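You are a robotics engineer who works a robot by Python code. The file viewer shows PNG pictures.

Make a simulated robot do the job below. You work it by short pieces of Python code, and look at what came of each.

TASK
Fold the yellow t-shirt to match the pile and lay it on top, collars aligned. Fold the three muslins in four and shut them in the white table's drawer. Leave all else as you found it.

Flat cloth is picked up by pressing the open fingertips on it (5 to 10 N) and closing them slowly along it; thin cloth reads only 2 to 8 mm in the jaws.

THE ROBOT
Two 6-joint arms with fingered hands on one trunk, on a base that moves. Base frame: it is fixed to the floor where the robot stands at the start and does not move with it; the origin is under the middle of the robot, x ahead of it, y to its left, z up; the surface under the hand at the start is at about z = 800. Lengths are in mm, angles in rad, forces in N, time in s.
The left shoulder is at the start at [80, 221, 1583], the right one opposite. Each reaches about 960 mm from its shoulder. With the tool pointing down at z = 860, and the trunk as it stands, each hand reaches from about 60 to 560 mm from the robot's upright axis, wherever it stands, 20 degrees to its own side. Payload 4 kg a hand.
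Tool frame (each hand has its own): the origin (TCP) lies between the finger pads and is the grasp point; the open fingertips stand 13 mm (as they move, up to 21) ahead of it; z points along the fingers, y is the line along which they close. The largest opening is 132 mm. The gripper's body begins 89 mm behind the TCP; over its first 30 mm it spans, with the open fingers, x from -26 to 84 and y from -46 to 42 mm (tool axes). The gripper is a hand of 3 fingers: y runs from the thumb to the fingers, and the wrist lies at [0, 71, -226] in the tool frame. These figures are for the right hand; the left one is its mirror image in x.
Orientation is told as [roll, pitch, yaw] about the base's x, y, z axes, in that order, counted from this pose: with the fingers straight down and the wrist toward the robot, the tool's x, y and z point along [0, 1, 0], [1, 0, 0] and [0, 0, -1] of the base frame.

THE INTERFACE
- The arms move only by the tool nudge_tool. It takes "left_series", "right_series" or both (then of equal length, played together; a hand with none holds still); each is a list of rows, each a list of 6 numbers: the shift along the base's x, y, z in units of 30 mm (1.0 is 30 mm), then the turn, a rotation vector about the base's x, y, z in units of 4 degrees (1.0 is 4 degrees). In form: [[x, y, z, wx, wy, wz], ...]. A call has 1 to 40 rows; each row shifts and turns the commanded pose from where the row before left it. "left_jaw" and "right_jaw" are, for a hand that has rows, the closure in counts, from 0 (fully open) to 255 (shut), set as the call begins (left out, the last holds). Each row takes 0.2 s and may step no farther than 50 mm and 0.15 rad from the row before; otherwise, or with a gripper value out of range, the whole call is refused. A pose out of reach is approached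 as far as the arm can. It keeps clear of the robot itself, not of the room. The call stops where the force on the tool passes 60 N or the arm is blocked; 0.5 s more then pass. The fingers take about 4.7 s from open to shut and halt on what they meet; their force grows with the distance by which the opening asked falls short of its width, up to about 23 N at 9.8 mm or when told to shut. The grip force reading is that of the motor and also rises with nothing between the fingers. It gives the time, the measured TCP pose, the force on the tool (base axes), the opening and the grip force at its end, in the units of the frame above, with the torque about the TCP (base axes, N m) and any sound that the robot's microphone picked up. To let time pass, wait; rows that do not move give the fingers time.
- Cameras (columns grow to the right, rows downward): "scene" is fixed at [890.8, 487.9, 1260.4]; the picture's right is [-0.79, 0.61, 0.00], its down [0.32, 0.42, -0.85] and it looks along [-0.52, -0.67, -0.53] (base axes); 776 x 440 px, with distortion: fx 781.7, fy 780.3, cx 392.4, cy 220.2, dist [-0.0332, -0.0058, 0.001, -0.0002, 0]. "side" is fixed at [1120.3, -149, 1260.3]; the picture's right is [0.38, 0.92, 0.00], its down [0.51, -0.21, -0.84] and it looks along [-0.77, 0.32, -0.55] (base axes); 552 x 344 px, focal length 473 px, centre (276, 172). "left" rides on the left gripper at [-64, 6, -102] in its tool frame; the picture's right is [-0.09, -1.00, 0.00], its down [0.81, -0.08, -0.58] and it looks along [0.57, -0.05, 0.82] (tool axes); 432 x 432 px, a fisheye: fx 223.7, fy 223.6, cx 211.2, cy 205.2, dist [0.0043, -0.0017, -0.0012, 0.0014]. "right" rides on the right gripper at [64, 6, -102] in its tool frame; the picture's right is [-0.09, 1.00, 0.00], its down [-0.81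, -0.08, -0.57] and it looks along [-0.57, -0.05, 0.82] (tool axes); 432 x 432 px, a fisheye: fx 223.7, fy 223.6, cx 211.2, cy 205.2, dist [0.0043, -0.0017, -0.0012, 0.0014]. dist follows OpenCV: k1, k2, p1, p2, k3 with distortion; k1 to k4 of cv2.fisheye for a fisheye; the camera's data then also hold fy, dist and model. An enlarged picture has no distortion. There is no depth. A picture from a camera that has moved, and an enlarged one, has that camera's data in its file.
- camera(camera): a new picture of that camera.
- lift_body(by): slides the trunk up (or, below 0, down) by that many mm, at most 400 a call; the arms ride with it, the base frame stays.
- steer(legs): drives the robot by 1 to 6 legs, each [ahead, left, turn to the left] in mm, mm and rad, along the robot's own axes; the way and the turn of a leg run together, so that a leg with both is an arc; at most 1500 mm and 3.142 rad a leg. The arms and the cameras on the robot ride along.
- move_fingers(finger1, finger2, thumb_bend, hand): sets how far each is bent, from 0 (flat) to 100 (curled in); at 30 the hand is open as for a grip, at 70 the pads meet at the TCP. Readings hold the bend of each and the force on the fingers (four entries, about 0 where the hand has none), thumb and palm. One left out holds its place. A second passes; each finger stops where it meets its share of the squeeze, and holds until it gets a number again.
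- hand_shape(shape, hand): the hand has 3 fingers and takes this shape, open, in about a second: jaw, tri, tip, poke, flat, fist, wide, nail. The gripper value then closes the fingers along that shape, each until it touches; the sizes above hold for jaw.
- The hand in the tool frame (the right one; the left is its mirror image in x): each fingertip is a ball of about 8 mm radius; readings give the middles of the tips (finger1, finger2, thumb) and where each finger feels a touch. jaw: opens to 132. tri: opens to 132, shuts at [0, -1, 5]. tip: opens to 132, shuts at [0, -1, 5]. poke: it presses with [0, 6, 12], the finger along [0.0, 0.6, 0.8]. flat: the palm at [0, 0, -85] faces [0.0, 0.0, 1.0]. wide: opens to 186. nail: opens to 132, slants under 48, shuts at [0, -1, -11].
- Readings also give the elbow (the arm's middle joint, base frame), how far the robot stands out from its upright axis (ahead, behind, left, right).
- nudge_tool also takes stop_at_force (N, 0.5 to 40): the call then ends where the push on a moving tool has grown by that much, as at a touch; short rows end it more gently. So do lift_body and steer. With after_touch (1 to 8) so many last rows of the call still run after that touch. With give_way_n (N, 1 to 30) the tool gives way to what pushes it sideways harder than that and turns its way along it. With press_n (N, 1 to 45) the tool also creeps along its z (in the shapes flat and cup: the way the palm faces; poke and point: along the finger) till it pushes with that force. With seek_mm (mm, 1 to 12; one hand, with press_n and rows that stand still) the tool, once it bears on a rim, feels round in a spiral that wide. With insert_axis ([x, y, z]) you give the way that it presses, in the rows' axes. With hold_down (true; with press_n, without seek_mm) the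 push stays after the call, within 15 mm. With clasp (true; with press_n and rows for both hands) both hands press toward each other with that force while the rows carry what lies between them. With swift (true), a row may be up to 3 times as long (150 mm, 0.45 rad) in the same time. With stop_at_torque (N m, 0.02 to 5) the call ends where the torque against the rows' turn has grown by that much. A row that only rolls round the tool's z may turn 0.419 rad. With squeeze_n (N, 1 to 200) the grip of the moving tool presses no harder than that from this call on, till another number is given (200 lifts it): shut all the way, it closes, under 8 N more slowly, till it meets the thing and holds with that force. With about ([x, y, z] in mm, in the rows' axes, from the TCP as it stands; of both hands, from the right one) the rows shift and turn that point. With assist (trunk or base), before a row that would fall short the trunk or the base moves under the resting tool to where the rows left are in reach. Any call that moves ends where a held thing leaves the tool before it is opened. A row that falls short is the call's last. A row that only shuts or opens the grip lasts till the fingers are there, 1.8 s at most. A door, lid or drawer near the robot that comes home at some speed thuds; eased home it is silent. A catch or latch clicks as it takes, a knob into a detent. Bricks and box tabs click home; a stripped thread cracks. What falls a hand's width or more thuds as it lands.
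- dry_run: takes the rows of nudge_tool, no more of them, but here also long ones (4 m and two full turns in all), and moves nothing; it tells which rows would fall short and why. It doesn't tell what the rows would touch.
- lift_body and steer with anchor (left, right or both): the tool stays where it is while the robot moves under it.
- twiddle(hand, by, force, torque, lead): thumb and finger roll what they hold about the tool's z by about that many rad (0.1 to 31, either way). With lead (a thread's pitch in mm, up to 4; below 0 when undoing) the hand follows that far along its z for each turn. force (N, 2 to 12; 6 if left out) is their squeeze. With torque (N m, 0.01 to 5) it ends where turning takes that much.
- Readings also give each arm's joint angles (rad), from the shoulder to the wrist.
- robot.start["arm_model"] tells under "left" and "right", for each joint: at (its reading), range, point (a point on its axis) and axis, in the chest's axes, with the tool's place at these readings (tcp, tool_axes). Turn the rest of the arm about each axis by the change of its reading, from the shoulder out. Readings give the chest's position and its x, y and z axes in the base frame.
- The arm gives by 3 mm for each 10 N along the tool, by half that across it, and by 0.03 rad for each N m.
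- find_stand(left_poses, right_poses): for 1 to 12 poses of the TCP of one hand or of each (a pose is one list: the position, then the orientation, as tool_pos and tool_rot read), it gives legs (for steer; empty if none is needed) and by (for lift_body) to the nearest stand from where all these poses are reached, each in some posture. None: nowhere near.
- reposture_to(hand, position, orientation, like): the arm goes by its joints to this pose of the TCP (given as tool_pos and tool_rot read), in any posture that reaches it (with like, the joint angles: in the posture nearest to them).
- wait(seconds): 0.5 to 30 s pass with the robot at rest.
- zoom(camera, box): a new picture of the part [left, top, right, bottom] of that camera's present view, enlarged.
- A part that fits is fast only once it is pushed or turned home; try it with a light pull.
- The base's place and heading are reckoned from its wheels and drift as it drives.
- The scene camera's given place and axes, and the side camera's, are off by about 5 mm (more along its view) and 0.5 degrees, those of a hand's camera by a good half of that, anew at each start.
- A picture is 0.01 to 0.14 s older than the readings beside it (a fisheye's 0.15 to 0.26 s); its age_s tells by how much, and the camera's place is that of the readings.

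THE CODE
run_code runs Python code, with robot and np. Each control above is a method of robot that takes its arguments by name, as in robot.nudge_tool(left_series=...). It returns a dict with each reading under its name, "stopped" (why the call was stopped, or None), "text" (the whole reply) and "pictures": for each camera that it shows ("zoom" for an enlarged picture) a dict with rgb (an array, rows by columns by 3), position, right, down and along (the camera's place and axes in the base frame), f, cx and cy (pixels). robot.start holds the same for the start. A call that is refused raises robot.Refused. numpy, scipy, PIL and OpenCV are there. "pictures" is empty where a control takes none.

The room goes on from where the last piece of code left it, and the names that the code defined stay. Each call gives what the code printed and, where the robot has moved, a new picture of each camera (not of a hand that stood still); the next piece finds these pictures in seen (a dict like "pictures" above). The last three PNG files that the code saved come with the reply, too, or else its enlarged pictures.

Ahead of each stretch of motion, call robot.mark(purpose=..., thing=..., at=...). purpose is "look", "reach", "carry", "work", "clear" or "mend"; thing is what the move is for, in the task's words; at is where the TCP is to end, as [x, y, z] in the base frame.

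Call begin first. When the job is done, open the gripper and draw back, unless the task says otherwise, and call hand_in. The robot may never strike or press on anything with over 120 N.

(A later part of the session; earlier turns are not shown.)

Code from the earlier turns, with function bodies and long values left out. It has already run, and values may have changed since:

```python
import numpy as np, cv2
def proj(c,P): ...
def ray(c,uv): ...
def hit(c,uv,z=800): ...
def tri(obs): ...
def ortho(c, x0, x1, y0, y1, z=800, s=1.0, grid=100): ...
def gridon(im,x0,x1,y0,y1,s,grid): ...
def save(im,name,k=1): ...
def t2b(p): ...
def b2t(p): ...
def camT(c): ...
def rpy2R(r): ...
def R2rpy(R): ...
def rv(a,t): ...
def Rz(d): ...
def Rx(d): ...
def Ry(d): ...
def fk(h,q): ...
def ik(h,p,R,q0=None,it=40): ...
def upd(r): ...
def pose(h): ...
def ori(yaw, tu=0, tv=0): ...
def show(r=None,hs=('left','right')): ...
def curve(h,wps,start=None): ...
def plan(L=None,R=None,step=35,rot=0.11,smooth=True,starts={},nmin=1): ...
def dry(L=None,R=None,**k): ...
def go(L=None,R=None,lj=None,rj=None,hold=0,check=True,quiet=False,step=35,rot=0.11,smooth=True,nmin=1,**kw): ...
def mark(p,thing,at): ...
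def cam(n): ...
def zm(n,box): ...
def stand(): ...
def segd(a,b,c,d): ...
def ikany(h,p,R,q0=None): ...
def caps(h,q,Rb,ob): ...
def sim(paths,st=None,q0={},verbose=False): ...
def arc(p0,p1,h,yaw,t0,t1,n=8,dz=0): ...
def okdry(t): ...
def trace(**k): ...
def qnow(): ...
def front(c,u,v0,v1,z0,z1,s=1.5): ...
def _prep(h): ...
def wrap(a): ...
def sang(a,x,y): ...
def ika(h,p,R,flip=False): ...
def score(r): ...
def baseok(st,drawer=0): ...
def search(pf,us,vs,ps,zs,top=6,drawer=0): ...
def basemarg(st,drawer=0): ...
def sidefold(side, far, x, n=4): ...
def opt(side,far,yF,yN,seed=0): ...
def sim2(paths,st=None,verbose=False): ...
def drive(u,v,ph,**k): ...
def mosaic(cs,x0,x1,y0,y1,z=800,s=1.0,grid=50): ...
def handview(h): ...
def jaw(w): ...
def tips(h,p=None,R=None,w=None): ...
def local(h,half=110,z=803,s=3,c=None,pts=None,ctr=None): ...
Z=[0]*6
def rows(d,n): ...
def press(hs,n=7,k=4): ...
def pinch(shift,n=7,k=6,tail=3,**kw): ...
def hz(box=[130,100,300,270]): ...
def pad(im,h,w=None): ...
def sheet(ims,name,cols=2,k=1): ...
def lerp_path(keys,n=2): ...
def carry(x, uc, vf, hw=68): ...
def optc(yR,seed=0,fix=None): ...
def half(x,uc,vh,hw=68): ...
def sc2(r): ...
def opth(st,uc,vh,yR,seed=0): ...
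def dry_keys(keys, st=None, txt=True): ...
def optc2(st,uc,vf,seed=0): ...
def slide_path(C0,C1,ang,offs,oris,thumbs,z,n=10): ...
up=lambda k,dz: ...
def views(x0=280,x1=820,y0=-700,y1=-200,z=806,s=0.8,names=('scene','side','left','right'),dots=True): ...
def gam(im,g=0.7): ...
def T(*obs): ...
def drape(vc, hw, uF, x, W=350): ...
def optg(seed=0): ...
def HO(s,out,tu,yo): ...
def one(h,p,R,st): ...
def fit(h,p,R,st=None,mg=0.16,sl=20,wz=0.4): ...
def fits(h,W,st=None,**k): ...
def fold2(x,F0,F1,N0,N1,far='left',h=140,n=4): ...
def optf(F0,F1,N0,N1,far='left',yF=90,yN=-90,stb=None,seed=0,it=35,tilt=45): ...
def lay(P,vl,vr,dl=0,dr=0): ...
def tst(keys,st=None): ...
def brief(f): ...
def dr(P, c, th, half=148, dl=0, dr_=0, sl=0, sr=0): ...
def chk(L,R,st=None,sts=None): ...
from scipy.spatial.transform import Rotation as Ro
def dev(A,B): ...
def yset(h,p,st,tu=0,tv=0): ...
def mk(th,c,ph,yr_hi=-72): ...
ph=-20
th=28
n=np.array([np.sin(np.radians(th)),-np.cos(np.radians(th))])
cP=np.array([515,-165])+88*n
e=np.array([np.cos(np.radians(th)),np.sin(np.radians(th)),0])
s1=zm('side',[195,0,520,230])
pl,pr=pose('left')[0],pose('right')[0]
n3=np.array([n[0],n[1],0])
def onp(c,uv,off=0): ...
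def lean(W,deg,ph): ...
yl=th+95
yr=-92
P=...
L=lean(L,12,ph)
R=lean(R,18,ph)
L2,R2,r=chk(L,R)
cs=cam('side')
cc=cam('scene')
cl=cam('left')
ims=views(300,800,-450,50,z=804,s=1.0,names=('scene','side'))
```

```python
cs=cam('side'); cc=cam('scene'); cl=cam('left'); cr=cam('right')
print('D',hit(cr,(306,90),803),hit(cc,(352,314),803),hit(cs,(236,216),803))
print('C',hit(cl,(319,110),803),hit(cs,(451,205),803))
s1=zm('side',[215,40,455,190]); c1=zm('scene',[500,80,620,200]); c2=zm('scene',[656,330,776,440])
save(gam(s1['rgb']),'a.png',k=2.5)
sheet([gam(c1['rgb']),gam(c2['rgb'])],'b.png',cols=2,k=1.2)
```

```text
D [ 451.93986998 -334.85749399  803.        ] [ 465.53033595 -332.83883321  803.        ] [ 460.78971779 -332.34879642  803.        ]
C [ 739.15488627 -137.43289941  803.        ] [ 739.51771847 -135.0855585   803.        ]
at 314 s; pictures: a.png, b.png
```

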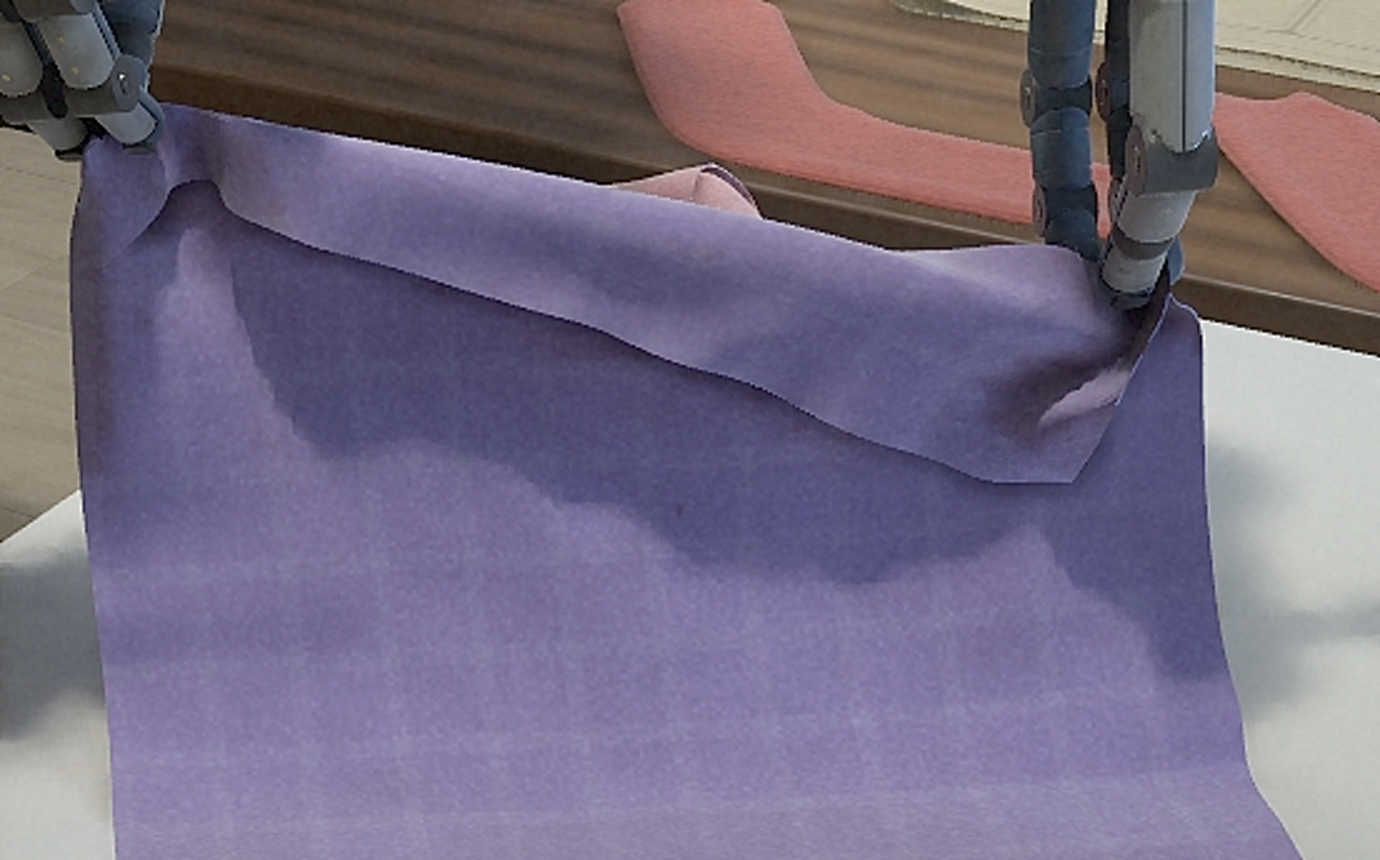

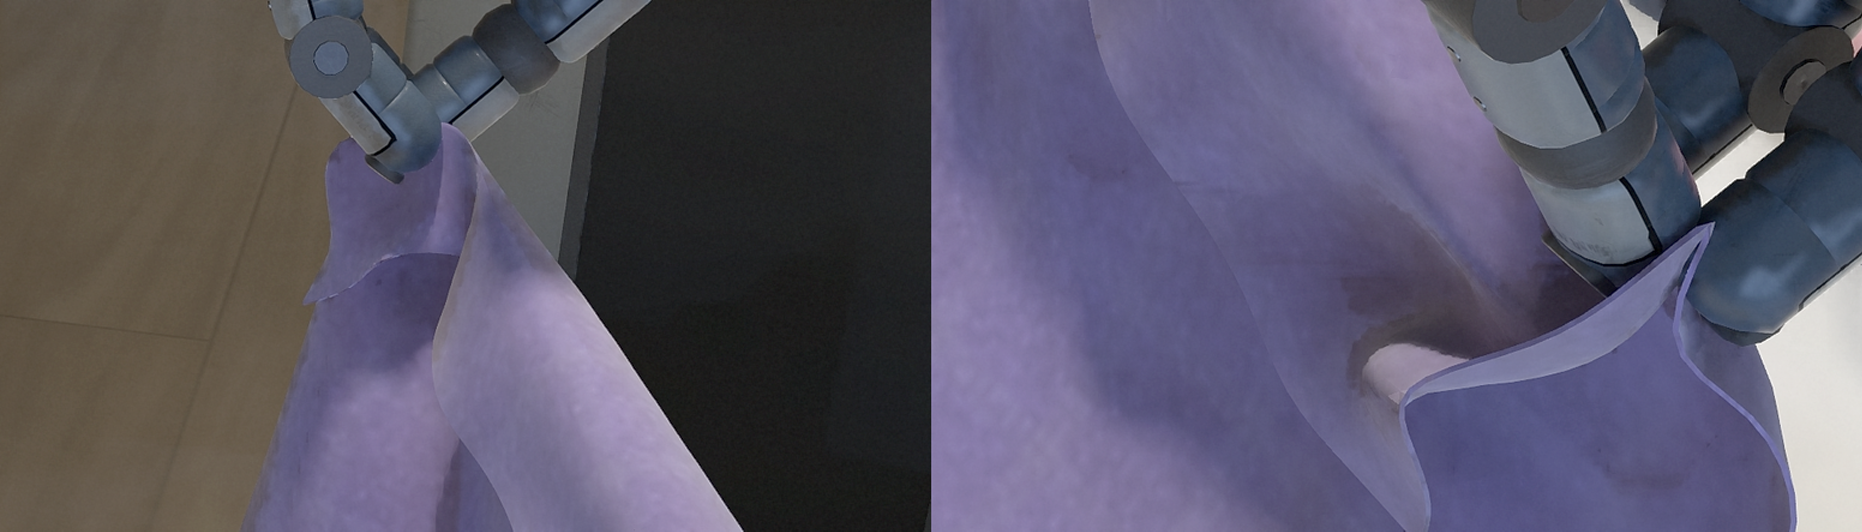

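```python
th=34.8; cP=np.array([597.5,-235.5]); e=np.array([np.cos(np.radians(th)),np.sin(np.radians(th)),0]); n=np.array([e[1],-e[0]])
def W(h,rows_):
    out=[]
    for s,ee,z,y,tn in rows_:
        p=cP+n*s+e[:2]*ee; out.append(((p[0],p[1],z),ori(y,n[0]*tn,n[1]*tn)))
    return out
R=W('r',[(-182,-162,955,-75,0),(-150,-155,928,-68,-4),(-95,-152,900,-60,-10),(-36,-152,868,-52,-15)])
L=W('l',[(-155,138,925,126,0),(-135,143,905,128,-4),(-100,145,893,130,-10),(-62,145,882,130,-15)])
L=lean(L,10,ph); R=lean(R,18,ph)
L2,R2,r=chk(L,R); print(r,dev(L,L2),dev(R,R2),[round(np.linalg.norm(np.subtract(a[0],b[0]))) for a,b in zip(L2,R2)])
mark('work','purple muslin',R2[-1][0])
go(L2,R2,step=20,hold=2)
s1=zm('side',[215,80,475,240]); save(gam(s1['rgb']),'a.png',k=2.3)
```

```text
{'slack': 107, 'marg': 0.43, 'gap': 151, 'body': 40, 'vmin': -445, 'zlow': 929} [0, 0, 0, 0] [0, 0, 0, 0] [303, 299, 297, 298]
l [ 681.8 -102.   881.8] rpy [  0.  17. 130.] F [ 1.1  0.4 -1.2] w 0.0 g 23.2 ff [0.0, 0.1, 0.1, 0.0, 0.0]
r [ 451.9 -292.4  868.4] rpy [  1. -18. -52.] F [-0.4  1.1  0.9] w 0.0 g 22.5 ff [0.0, 0.0, 0.1, 0.0, 0.0]
t 317.0 base [ 104. -102.] -19.7 chest z 1580.0
at 317 s; pictures: scene, right, left, side, a.png
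```

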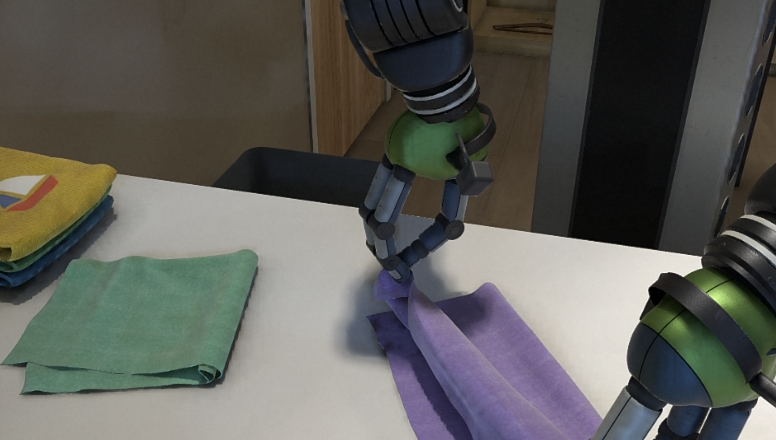

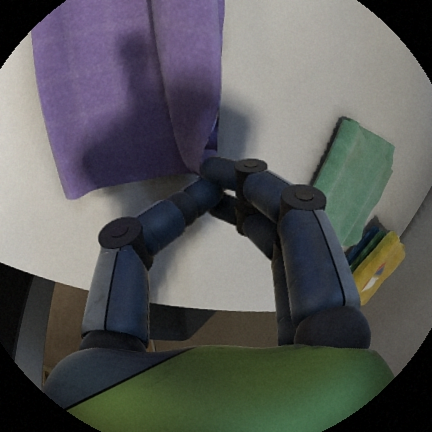

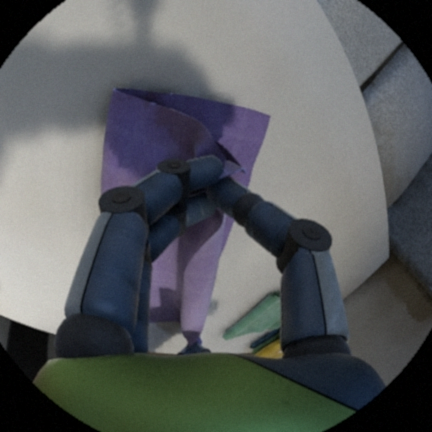

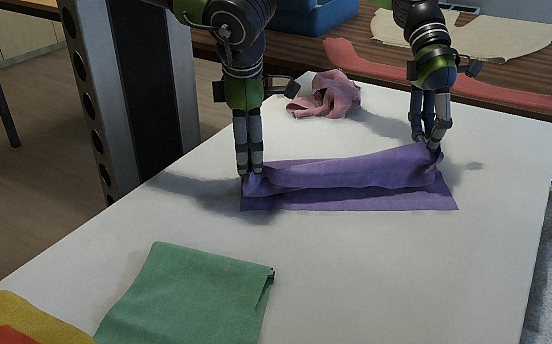

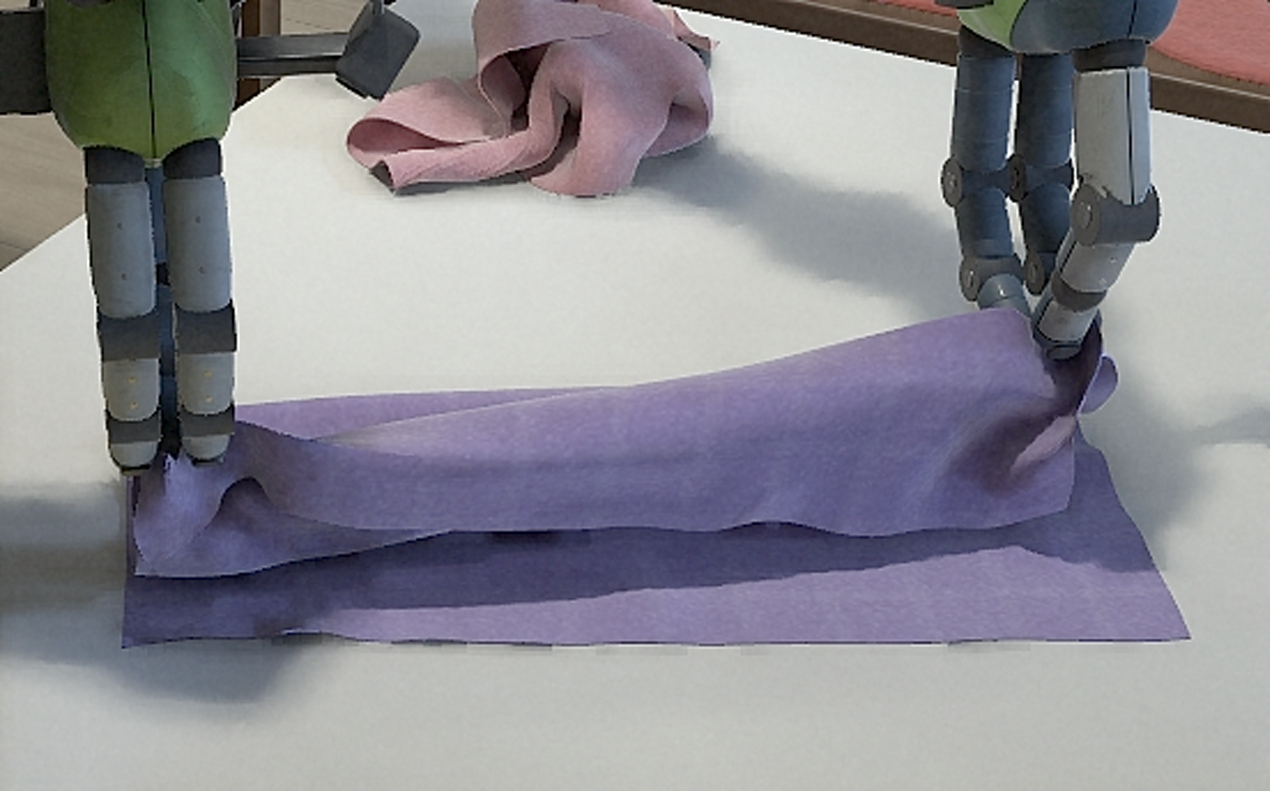

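```python
cs=cam('side'); cc=cam('scene'); cl=cam('left'); cr=cam('right')
l1=zm('left',[90,70,290,270]); r1=zm('right',[130,60,290,220]); c1=zm('scene',[340,240,560,440])
sheet([gam(l1['rgb']),gam(r1['rgb'])],'a.png',cols=2,k=2); save(gam(c1['rgb']),'b.png',k=1.5)
def se(P): d=np.array(P[:2])-cP; return np.round([d@n,d@e[:2],P[2]])
print('D',se(hit(cc,(366,316),803)),se(hit(cs,(240,211),803)))
print('C',se(hit(cl,(270,116),803)),se(hit(cs,(459,210),803)))
print('F1 L',se(hit(cl,(113,89),810)),'F1 R',se(hit(cr,(68,197),812)),se(hit(cc,(490,283),815)))
print(se(pose('left')[0]),se(pose('right')[0]))
```

```text
D [  -7. -157.  803.] [ -11. -161.  803.]
C [ 14. 179. 803.] [ 12. 182. 803.]
F1 L [-120.  189.  810.] F1 R [-133. -161.  812.] [-129. -150.  815.]
[-62. 145. 882.] [ -36. -152.  868.]
at 321 s; pictures: a.png, b.png
```

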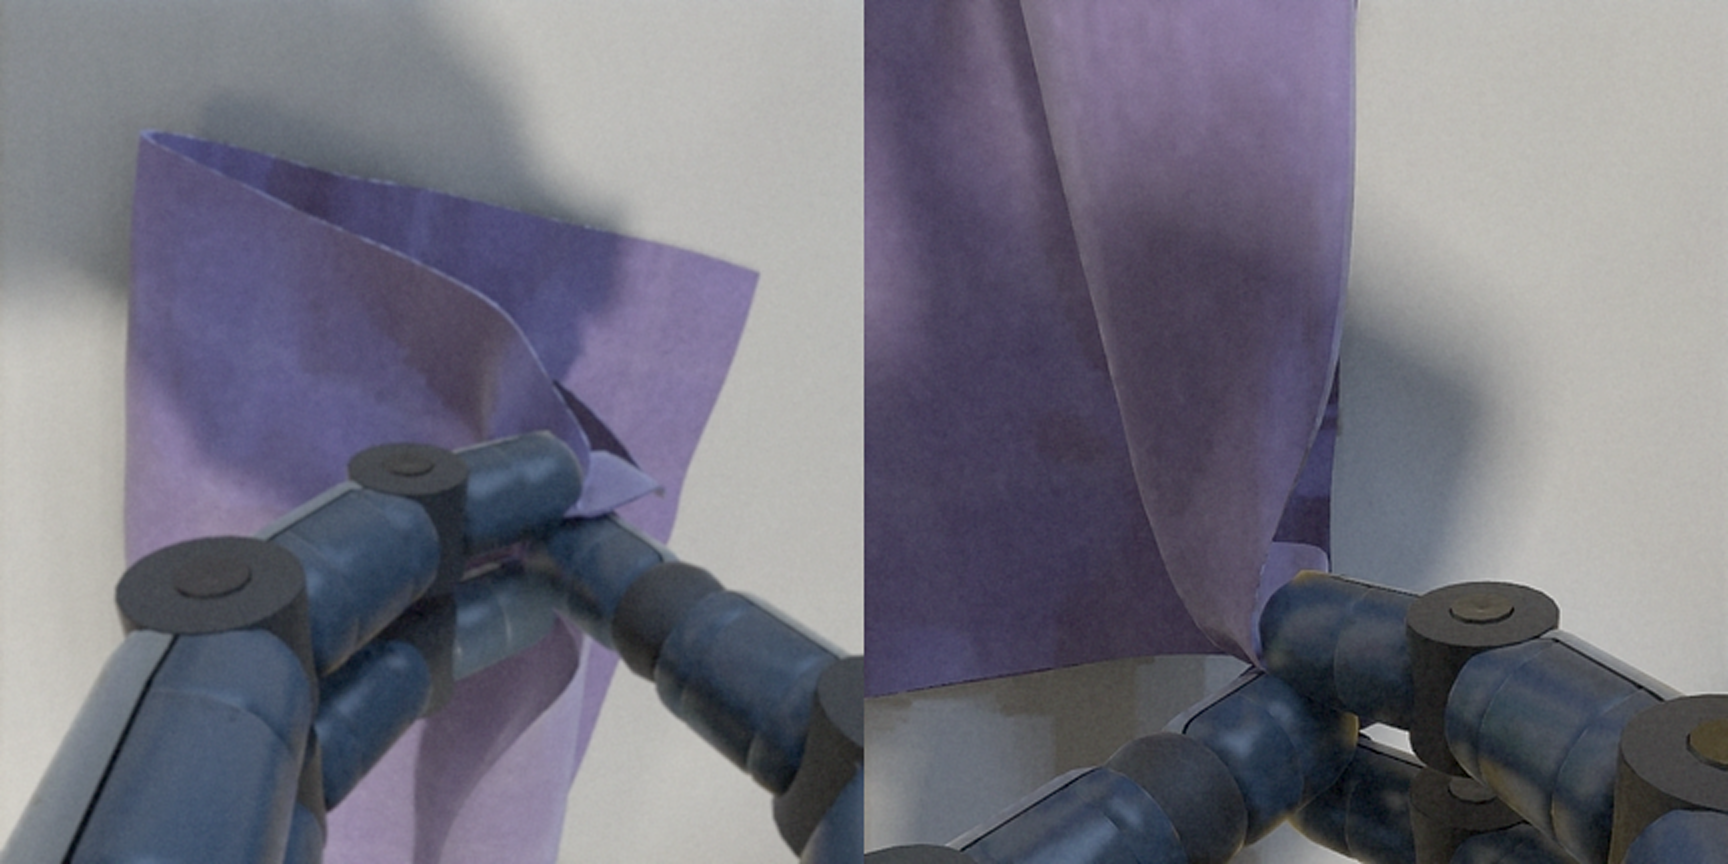

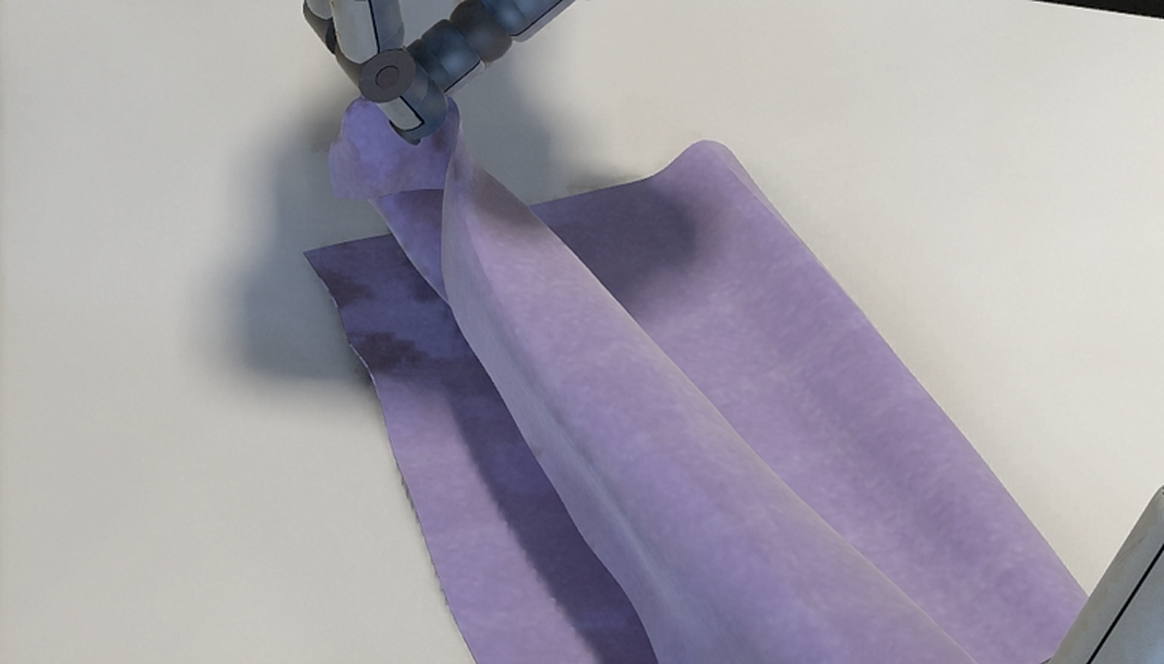

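```python
cP=cP+2*n+10.5*e[:2]; th=31.1; e=np.array([np.cos(np.radians(th)),np.sin(np.radians(th)),0]); n=np.array([e[1],-e[0]])
print(se(pose('left')[0]),se(pose('right')[0]))
R=W('r',[(-75,-158,925,-65,-8),(-150,-153,958,-72,-4),(-215,-151,915,-66,-8),(-272,-151,862,-58,-14),(-310,-151,828,-55,-18)])
L=W('l',[(-98,140,912,127,-8),(-140,146,922,126,-6),(-180,148,888,126,-10),(-222,148,850,126,-15),(-250,148,828,126,-18)])
L=lean(L,8,ph); R=lean(R,16,ph)
L2,R2,r=chk(L,R); print(r,dev(L,L2),dev(R,R2),[round(np.linalg.norm(np.subtract(a[0],b[0]))) for a,b in zip(L2,R2)])
print(np.round(L2[-1][0]),np.round(R2[-1][0]))
```

```text
[-72. 131. 882.] [ -28. -165.  868.]
{'slack': 86, 'marg': 0.41, 'gap': 57, 'body': 22, 'vmin': -414, 'zlow': 889} [0, 0, 0, 0, 0] [0, 0, 0, 0, 0] [299, 301, 302, 303, 305]
[605.  59. 828.] [318. -44. 828.]
at 321 s; pictures: none, as the robot has not moved
```

```python
mark('mend','purple muslin',R2[-1][0])
go(L2,R2,step=25,hold=1)
ims=views(250,800,-400,150,z=804,s=1.0,names=('scene','side','left','right'))
sheet([gam(i) for i in ims],'a.png',cols=2)
s1=zm('side',[195,80,475,240]); save(gam(s1['rgb']),'b.png',k=2.3)
```

```text
l [604.   59.8 827.2] rpy [  1.  18. 126.] F [-0.5 -0.3 -1.3] w 0.0 g 23.3 ff [0.0, 0.1, 0.1, 0.0, 0.0]
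r [318.  -42.7 828.4] rpy [ -1. -18. -55.] F [1.3 1.  0.3] w 0.0 g 22.8 ff [0.0, 0.0, 0.1, 0.0, 0.0]
t 324.8 base [ 104. -102.] -19.7 chest z 1580.0
at 325 s; pictures: scene, right, left, side, a.png, b.png
```

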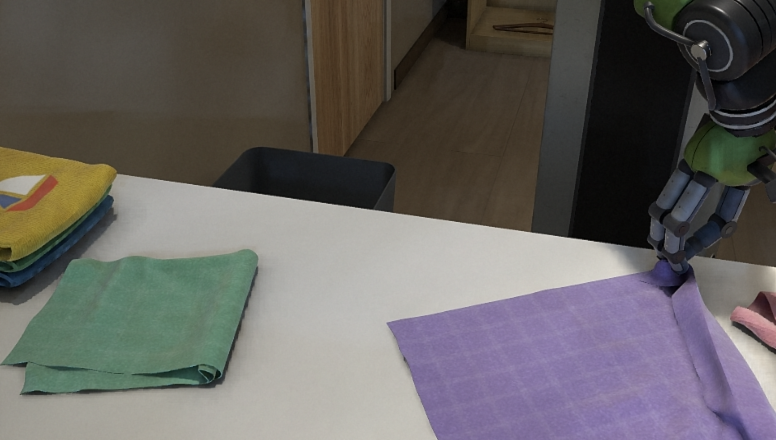

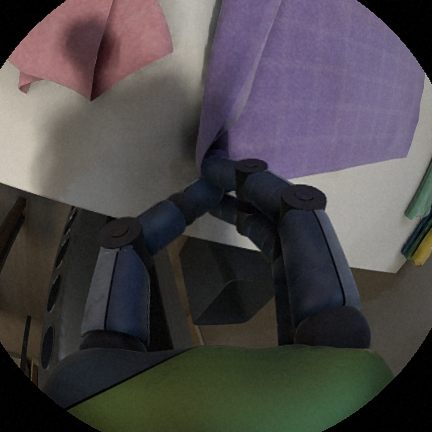

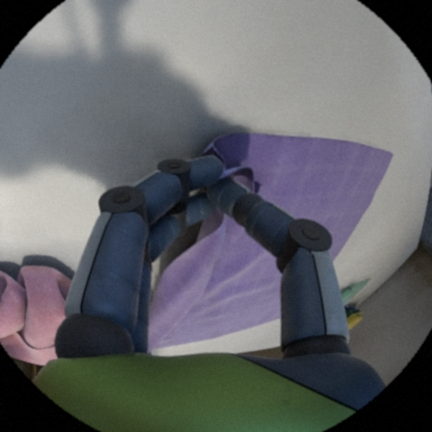

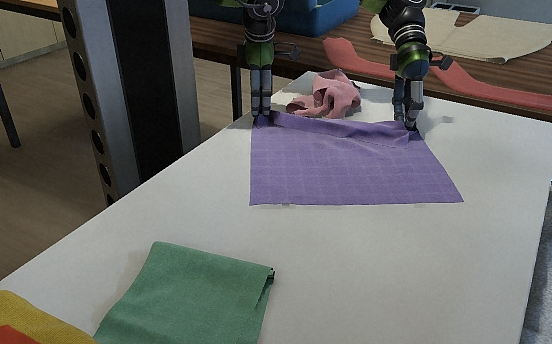

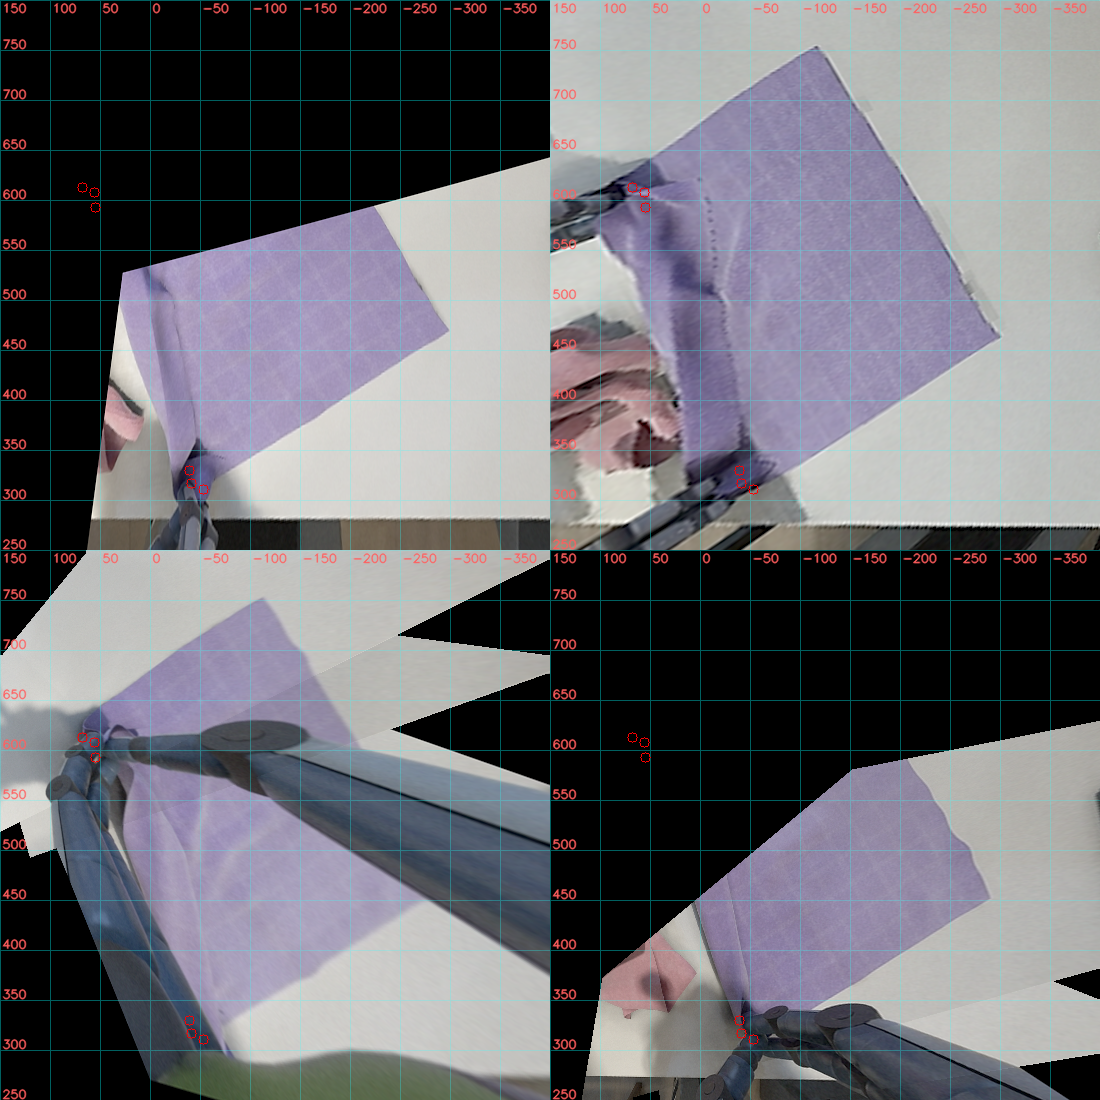

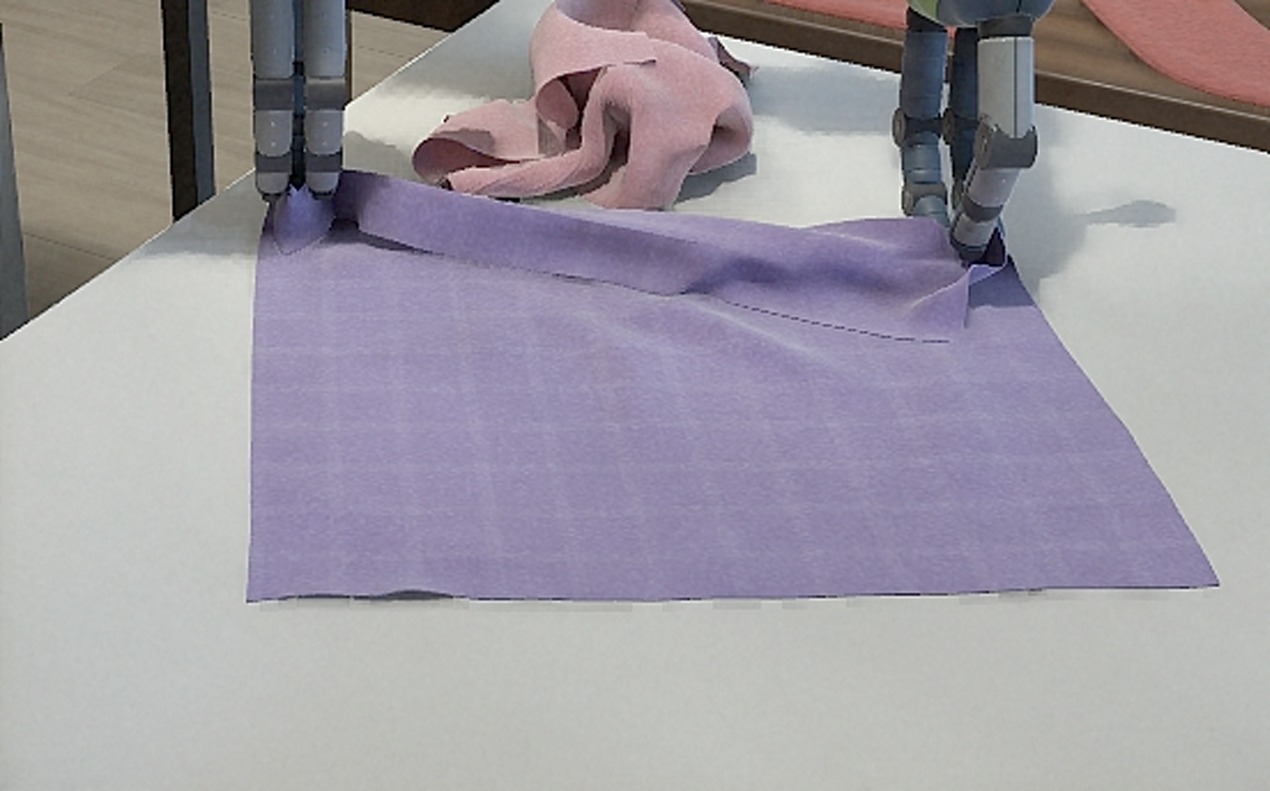

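```python
Cc=np.array([753,-114.]); Dc=np.array([457,-292.]); cP=(Cc+Dc)/2; d=Cc-Dc; th=np.degrees(np.arctan2(d[1],d[0])); hw=np.linalg.norm(d)/2
e=np.array([np.cos(np.radians(th)),np.sin(np.radians(th)),0]); n=np.array([e[1],-e[0]])
print(th,hw,se(pose('left')[0]),se(pose('right')[0]))
mark('clear','purple muslin',pose('left')[0])
upd(robot.nudge_tool(left_series=[Z]*5,right_series=[Z]*5,left_jaw=jaw(28),right_jaw=jaw(28)))
sl,sr=se(pose('left')[0]),se(pose('right')[0])
L=W('l',[(sl[0]-10,sl[1],868,124,-12),(-205,148,872,122,-5),(-172.5,149,842,th+90,0)])
R=W('r',[(sr[0]-8,sr[1],868,-56,-12),(-225,-150,872,-58,-5),(-172.5,-149,842,th-90,0)])
L2,R2,r=chk(L,R); print(r,dev(L,L2),dev(R,R2))
mark('reach','purple muslin',L2[-1][0])
go(L2,R2,step=25,lj=jaw(30),rj=jaw(30))
sheet([gam(local('left',half=110,z=803,s=3)),gam(local('right',half=110,z=803,s=3))],'a.png',cols=2)
s1=zm('side',[195,80,475,240]); save(gam(s1['rgb']),'b.png',k=2.3)
```

```text
31.020654010404307 172.69916039170545 [-226.  135.  827.] [-285. -163.  828.]
{'slack': 86, 'marg': 0.58, 'gap': 48, 'body': 22, 'vmin': -392, 'zlow': 889} [0, 0, 0] [0, 0, 0]
l [644.4  21.5 842.3] rpy [  0.  -0. 121.] F [0.4 0.5 0.4] w 29.9 g 0.0 ff [0.0, 0.0, 0.0, 0.0, 0.0]
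r [ 389.  -132.5  841.5] rpy [  0.   0. -59.] F [-1.   0.3 -0.1] w 29.9 g 0.1 ff [0.0, 0.0, 0.0, 0.0, 0.0]
t 328.8 base [ 104. -102.] -19.7 chest z 1580.0
at 329 s; pictures: scene, right, left, side, a.png, b.png
```

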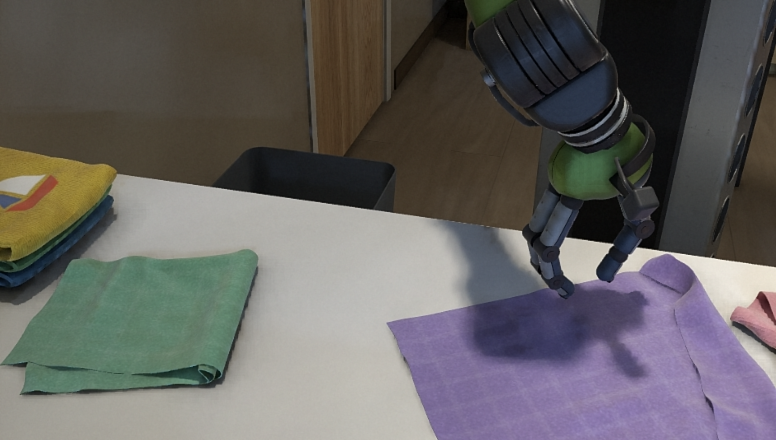

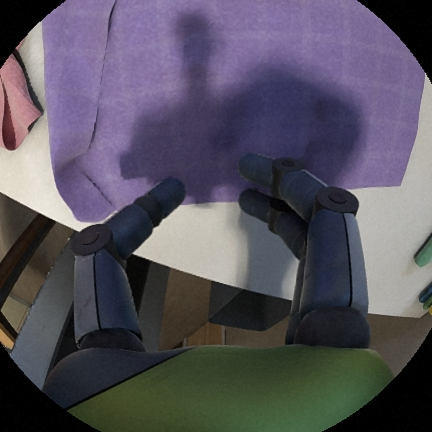

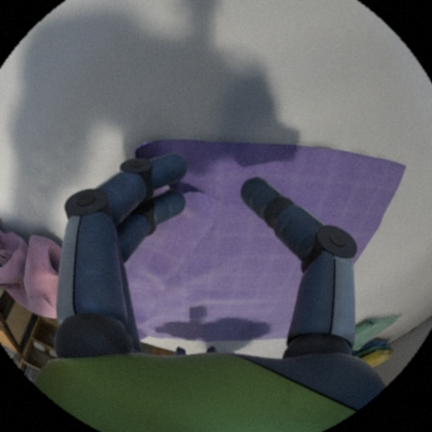

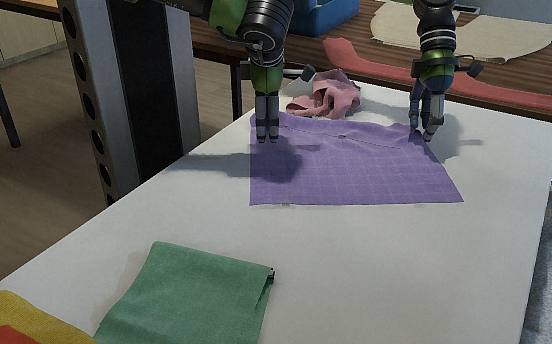

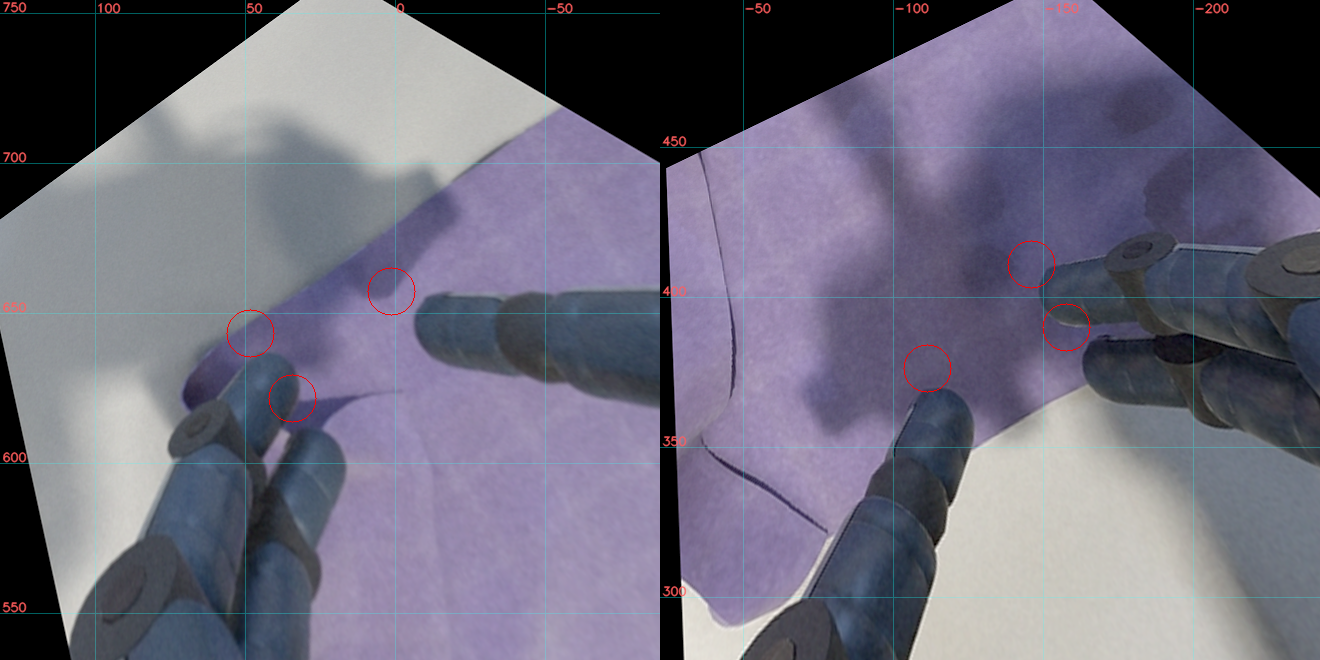

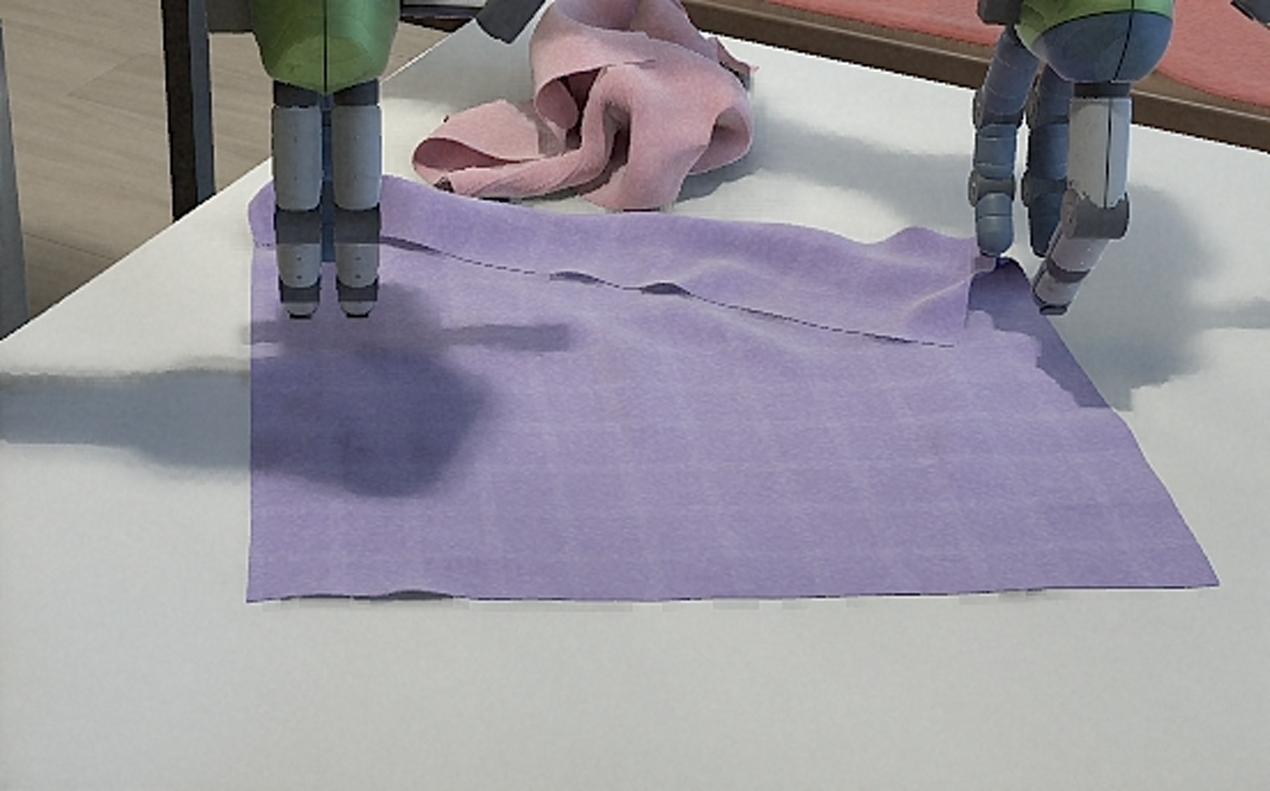

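```python
L=W('l',[(-167,149,830,th+88,0),(-169,149,821,th+88,0)]); R=W('r',[(-172.5,-150,830,th-90,0),(-172.5,-150,820.5,th-90,0)])
go(L,R,step=10,lj=jaw(24))
l1=zm('left',[130,110,300,280])
sheet([gam(local('left',half=60,z=803,s=6)),gam(gam(l1['rgb'])),gam(zm('side',[395,105,455,160])['rgb'])],'a.png',cols=3)
```

```text
l [644.9  19.  821.3] rpy [ -0.   0. 119.] F [0.6 0.2 0.7] w 22.1 g 0.2 ff [0.1, 0.1, 0.0, 0.0, 0.0]
r [ 386.8 -132.9  820.6] rpy [  0.  -0. -59.] F [-0.2  0.2 -0.1] w 29.9 g 0.1 ff [0.0, 0.0, 0.1, 0.1, 0.0]
t 329.8 base [ 104. -102.] -19.7 chest z 1580.0
at 330 s; pictures: scene, right, left, side, a.png
```

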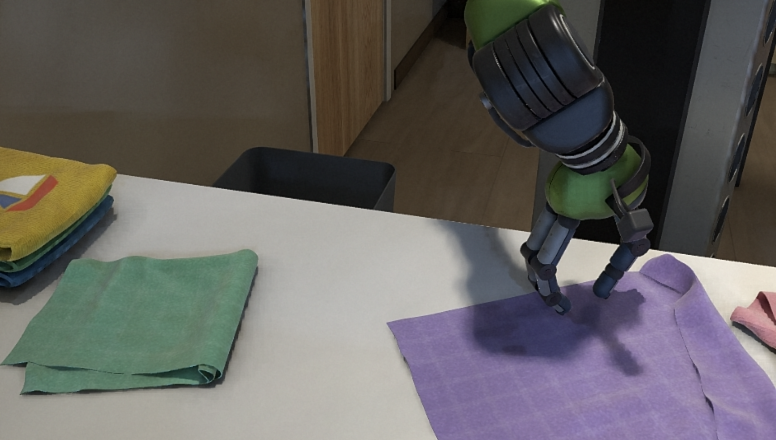

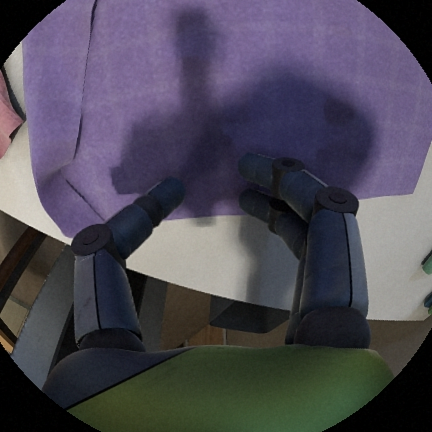

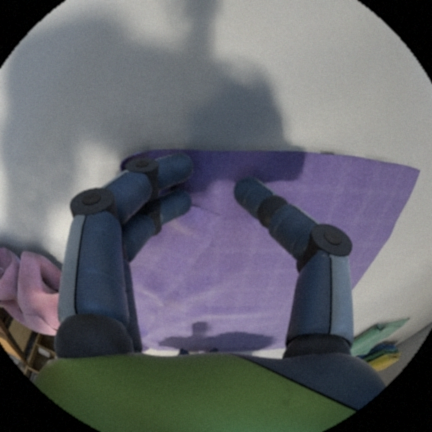

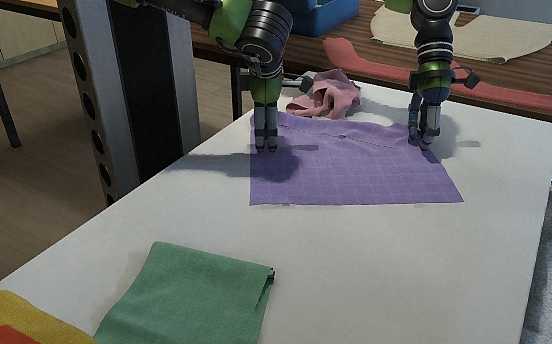

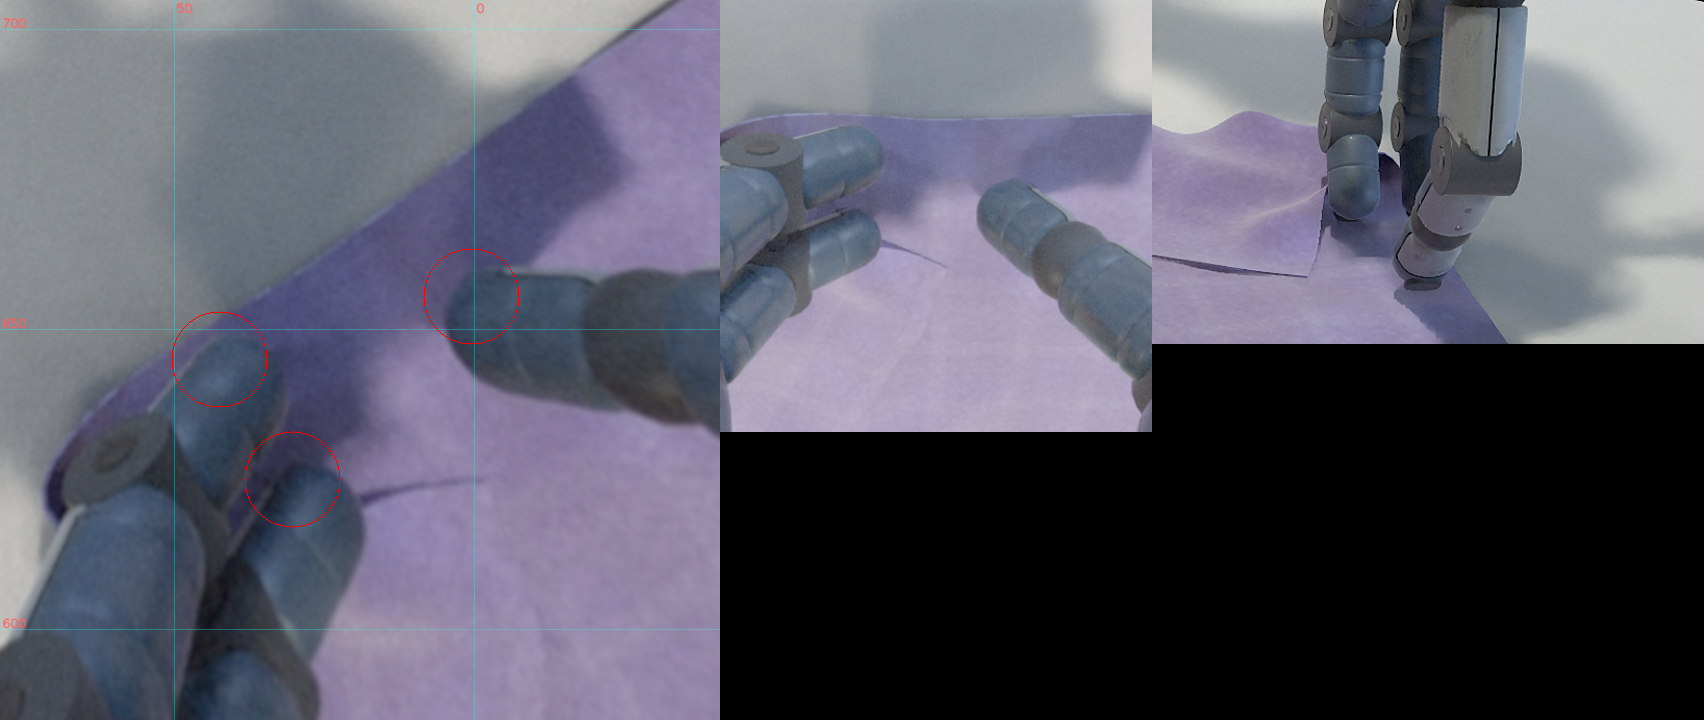

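```python
press(['left','right'],7,3)
pinch({'left':(0,0,0),'right':(0,0,0)},k=2,tail=7)
L=W('l',[(-169,149,870,th+90,0)]); R=W('r',[(-172.5,-150,870,th-90,0)])
mark('work','purple muslin',L[-1][0])
go(L,R,step=15)
s1=zm('side',[225,80,475,230]); save(gam(s1['rgb']),'b.png',k=2.3)
```

```text
l [645.   18.8 867.9] rpy [  0.   0. 121.] F [ 0.2  0.1 -0.5] w 0.0 g 22.9 ff [0.0, 0.0, 0.1, 0.1, 0.0]
r [ 387.5 -133.3  867.1] rpy [  0.  -0. -59.] F [-0.6  0.3 -0.9] w 0.0 g 23.2 ff [0.0, 0.0, 0.0, 0.0, 0.0]
t 335.9 base [ 104. -102.] -19.7 chest z 1580.0
at 336 s; pictures: scene, right, left, side, b.png
```

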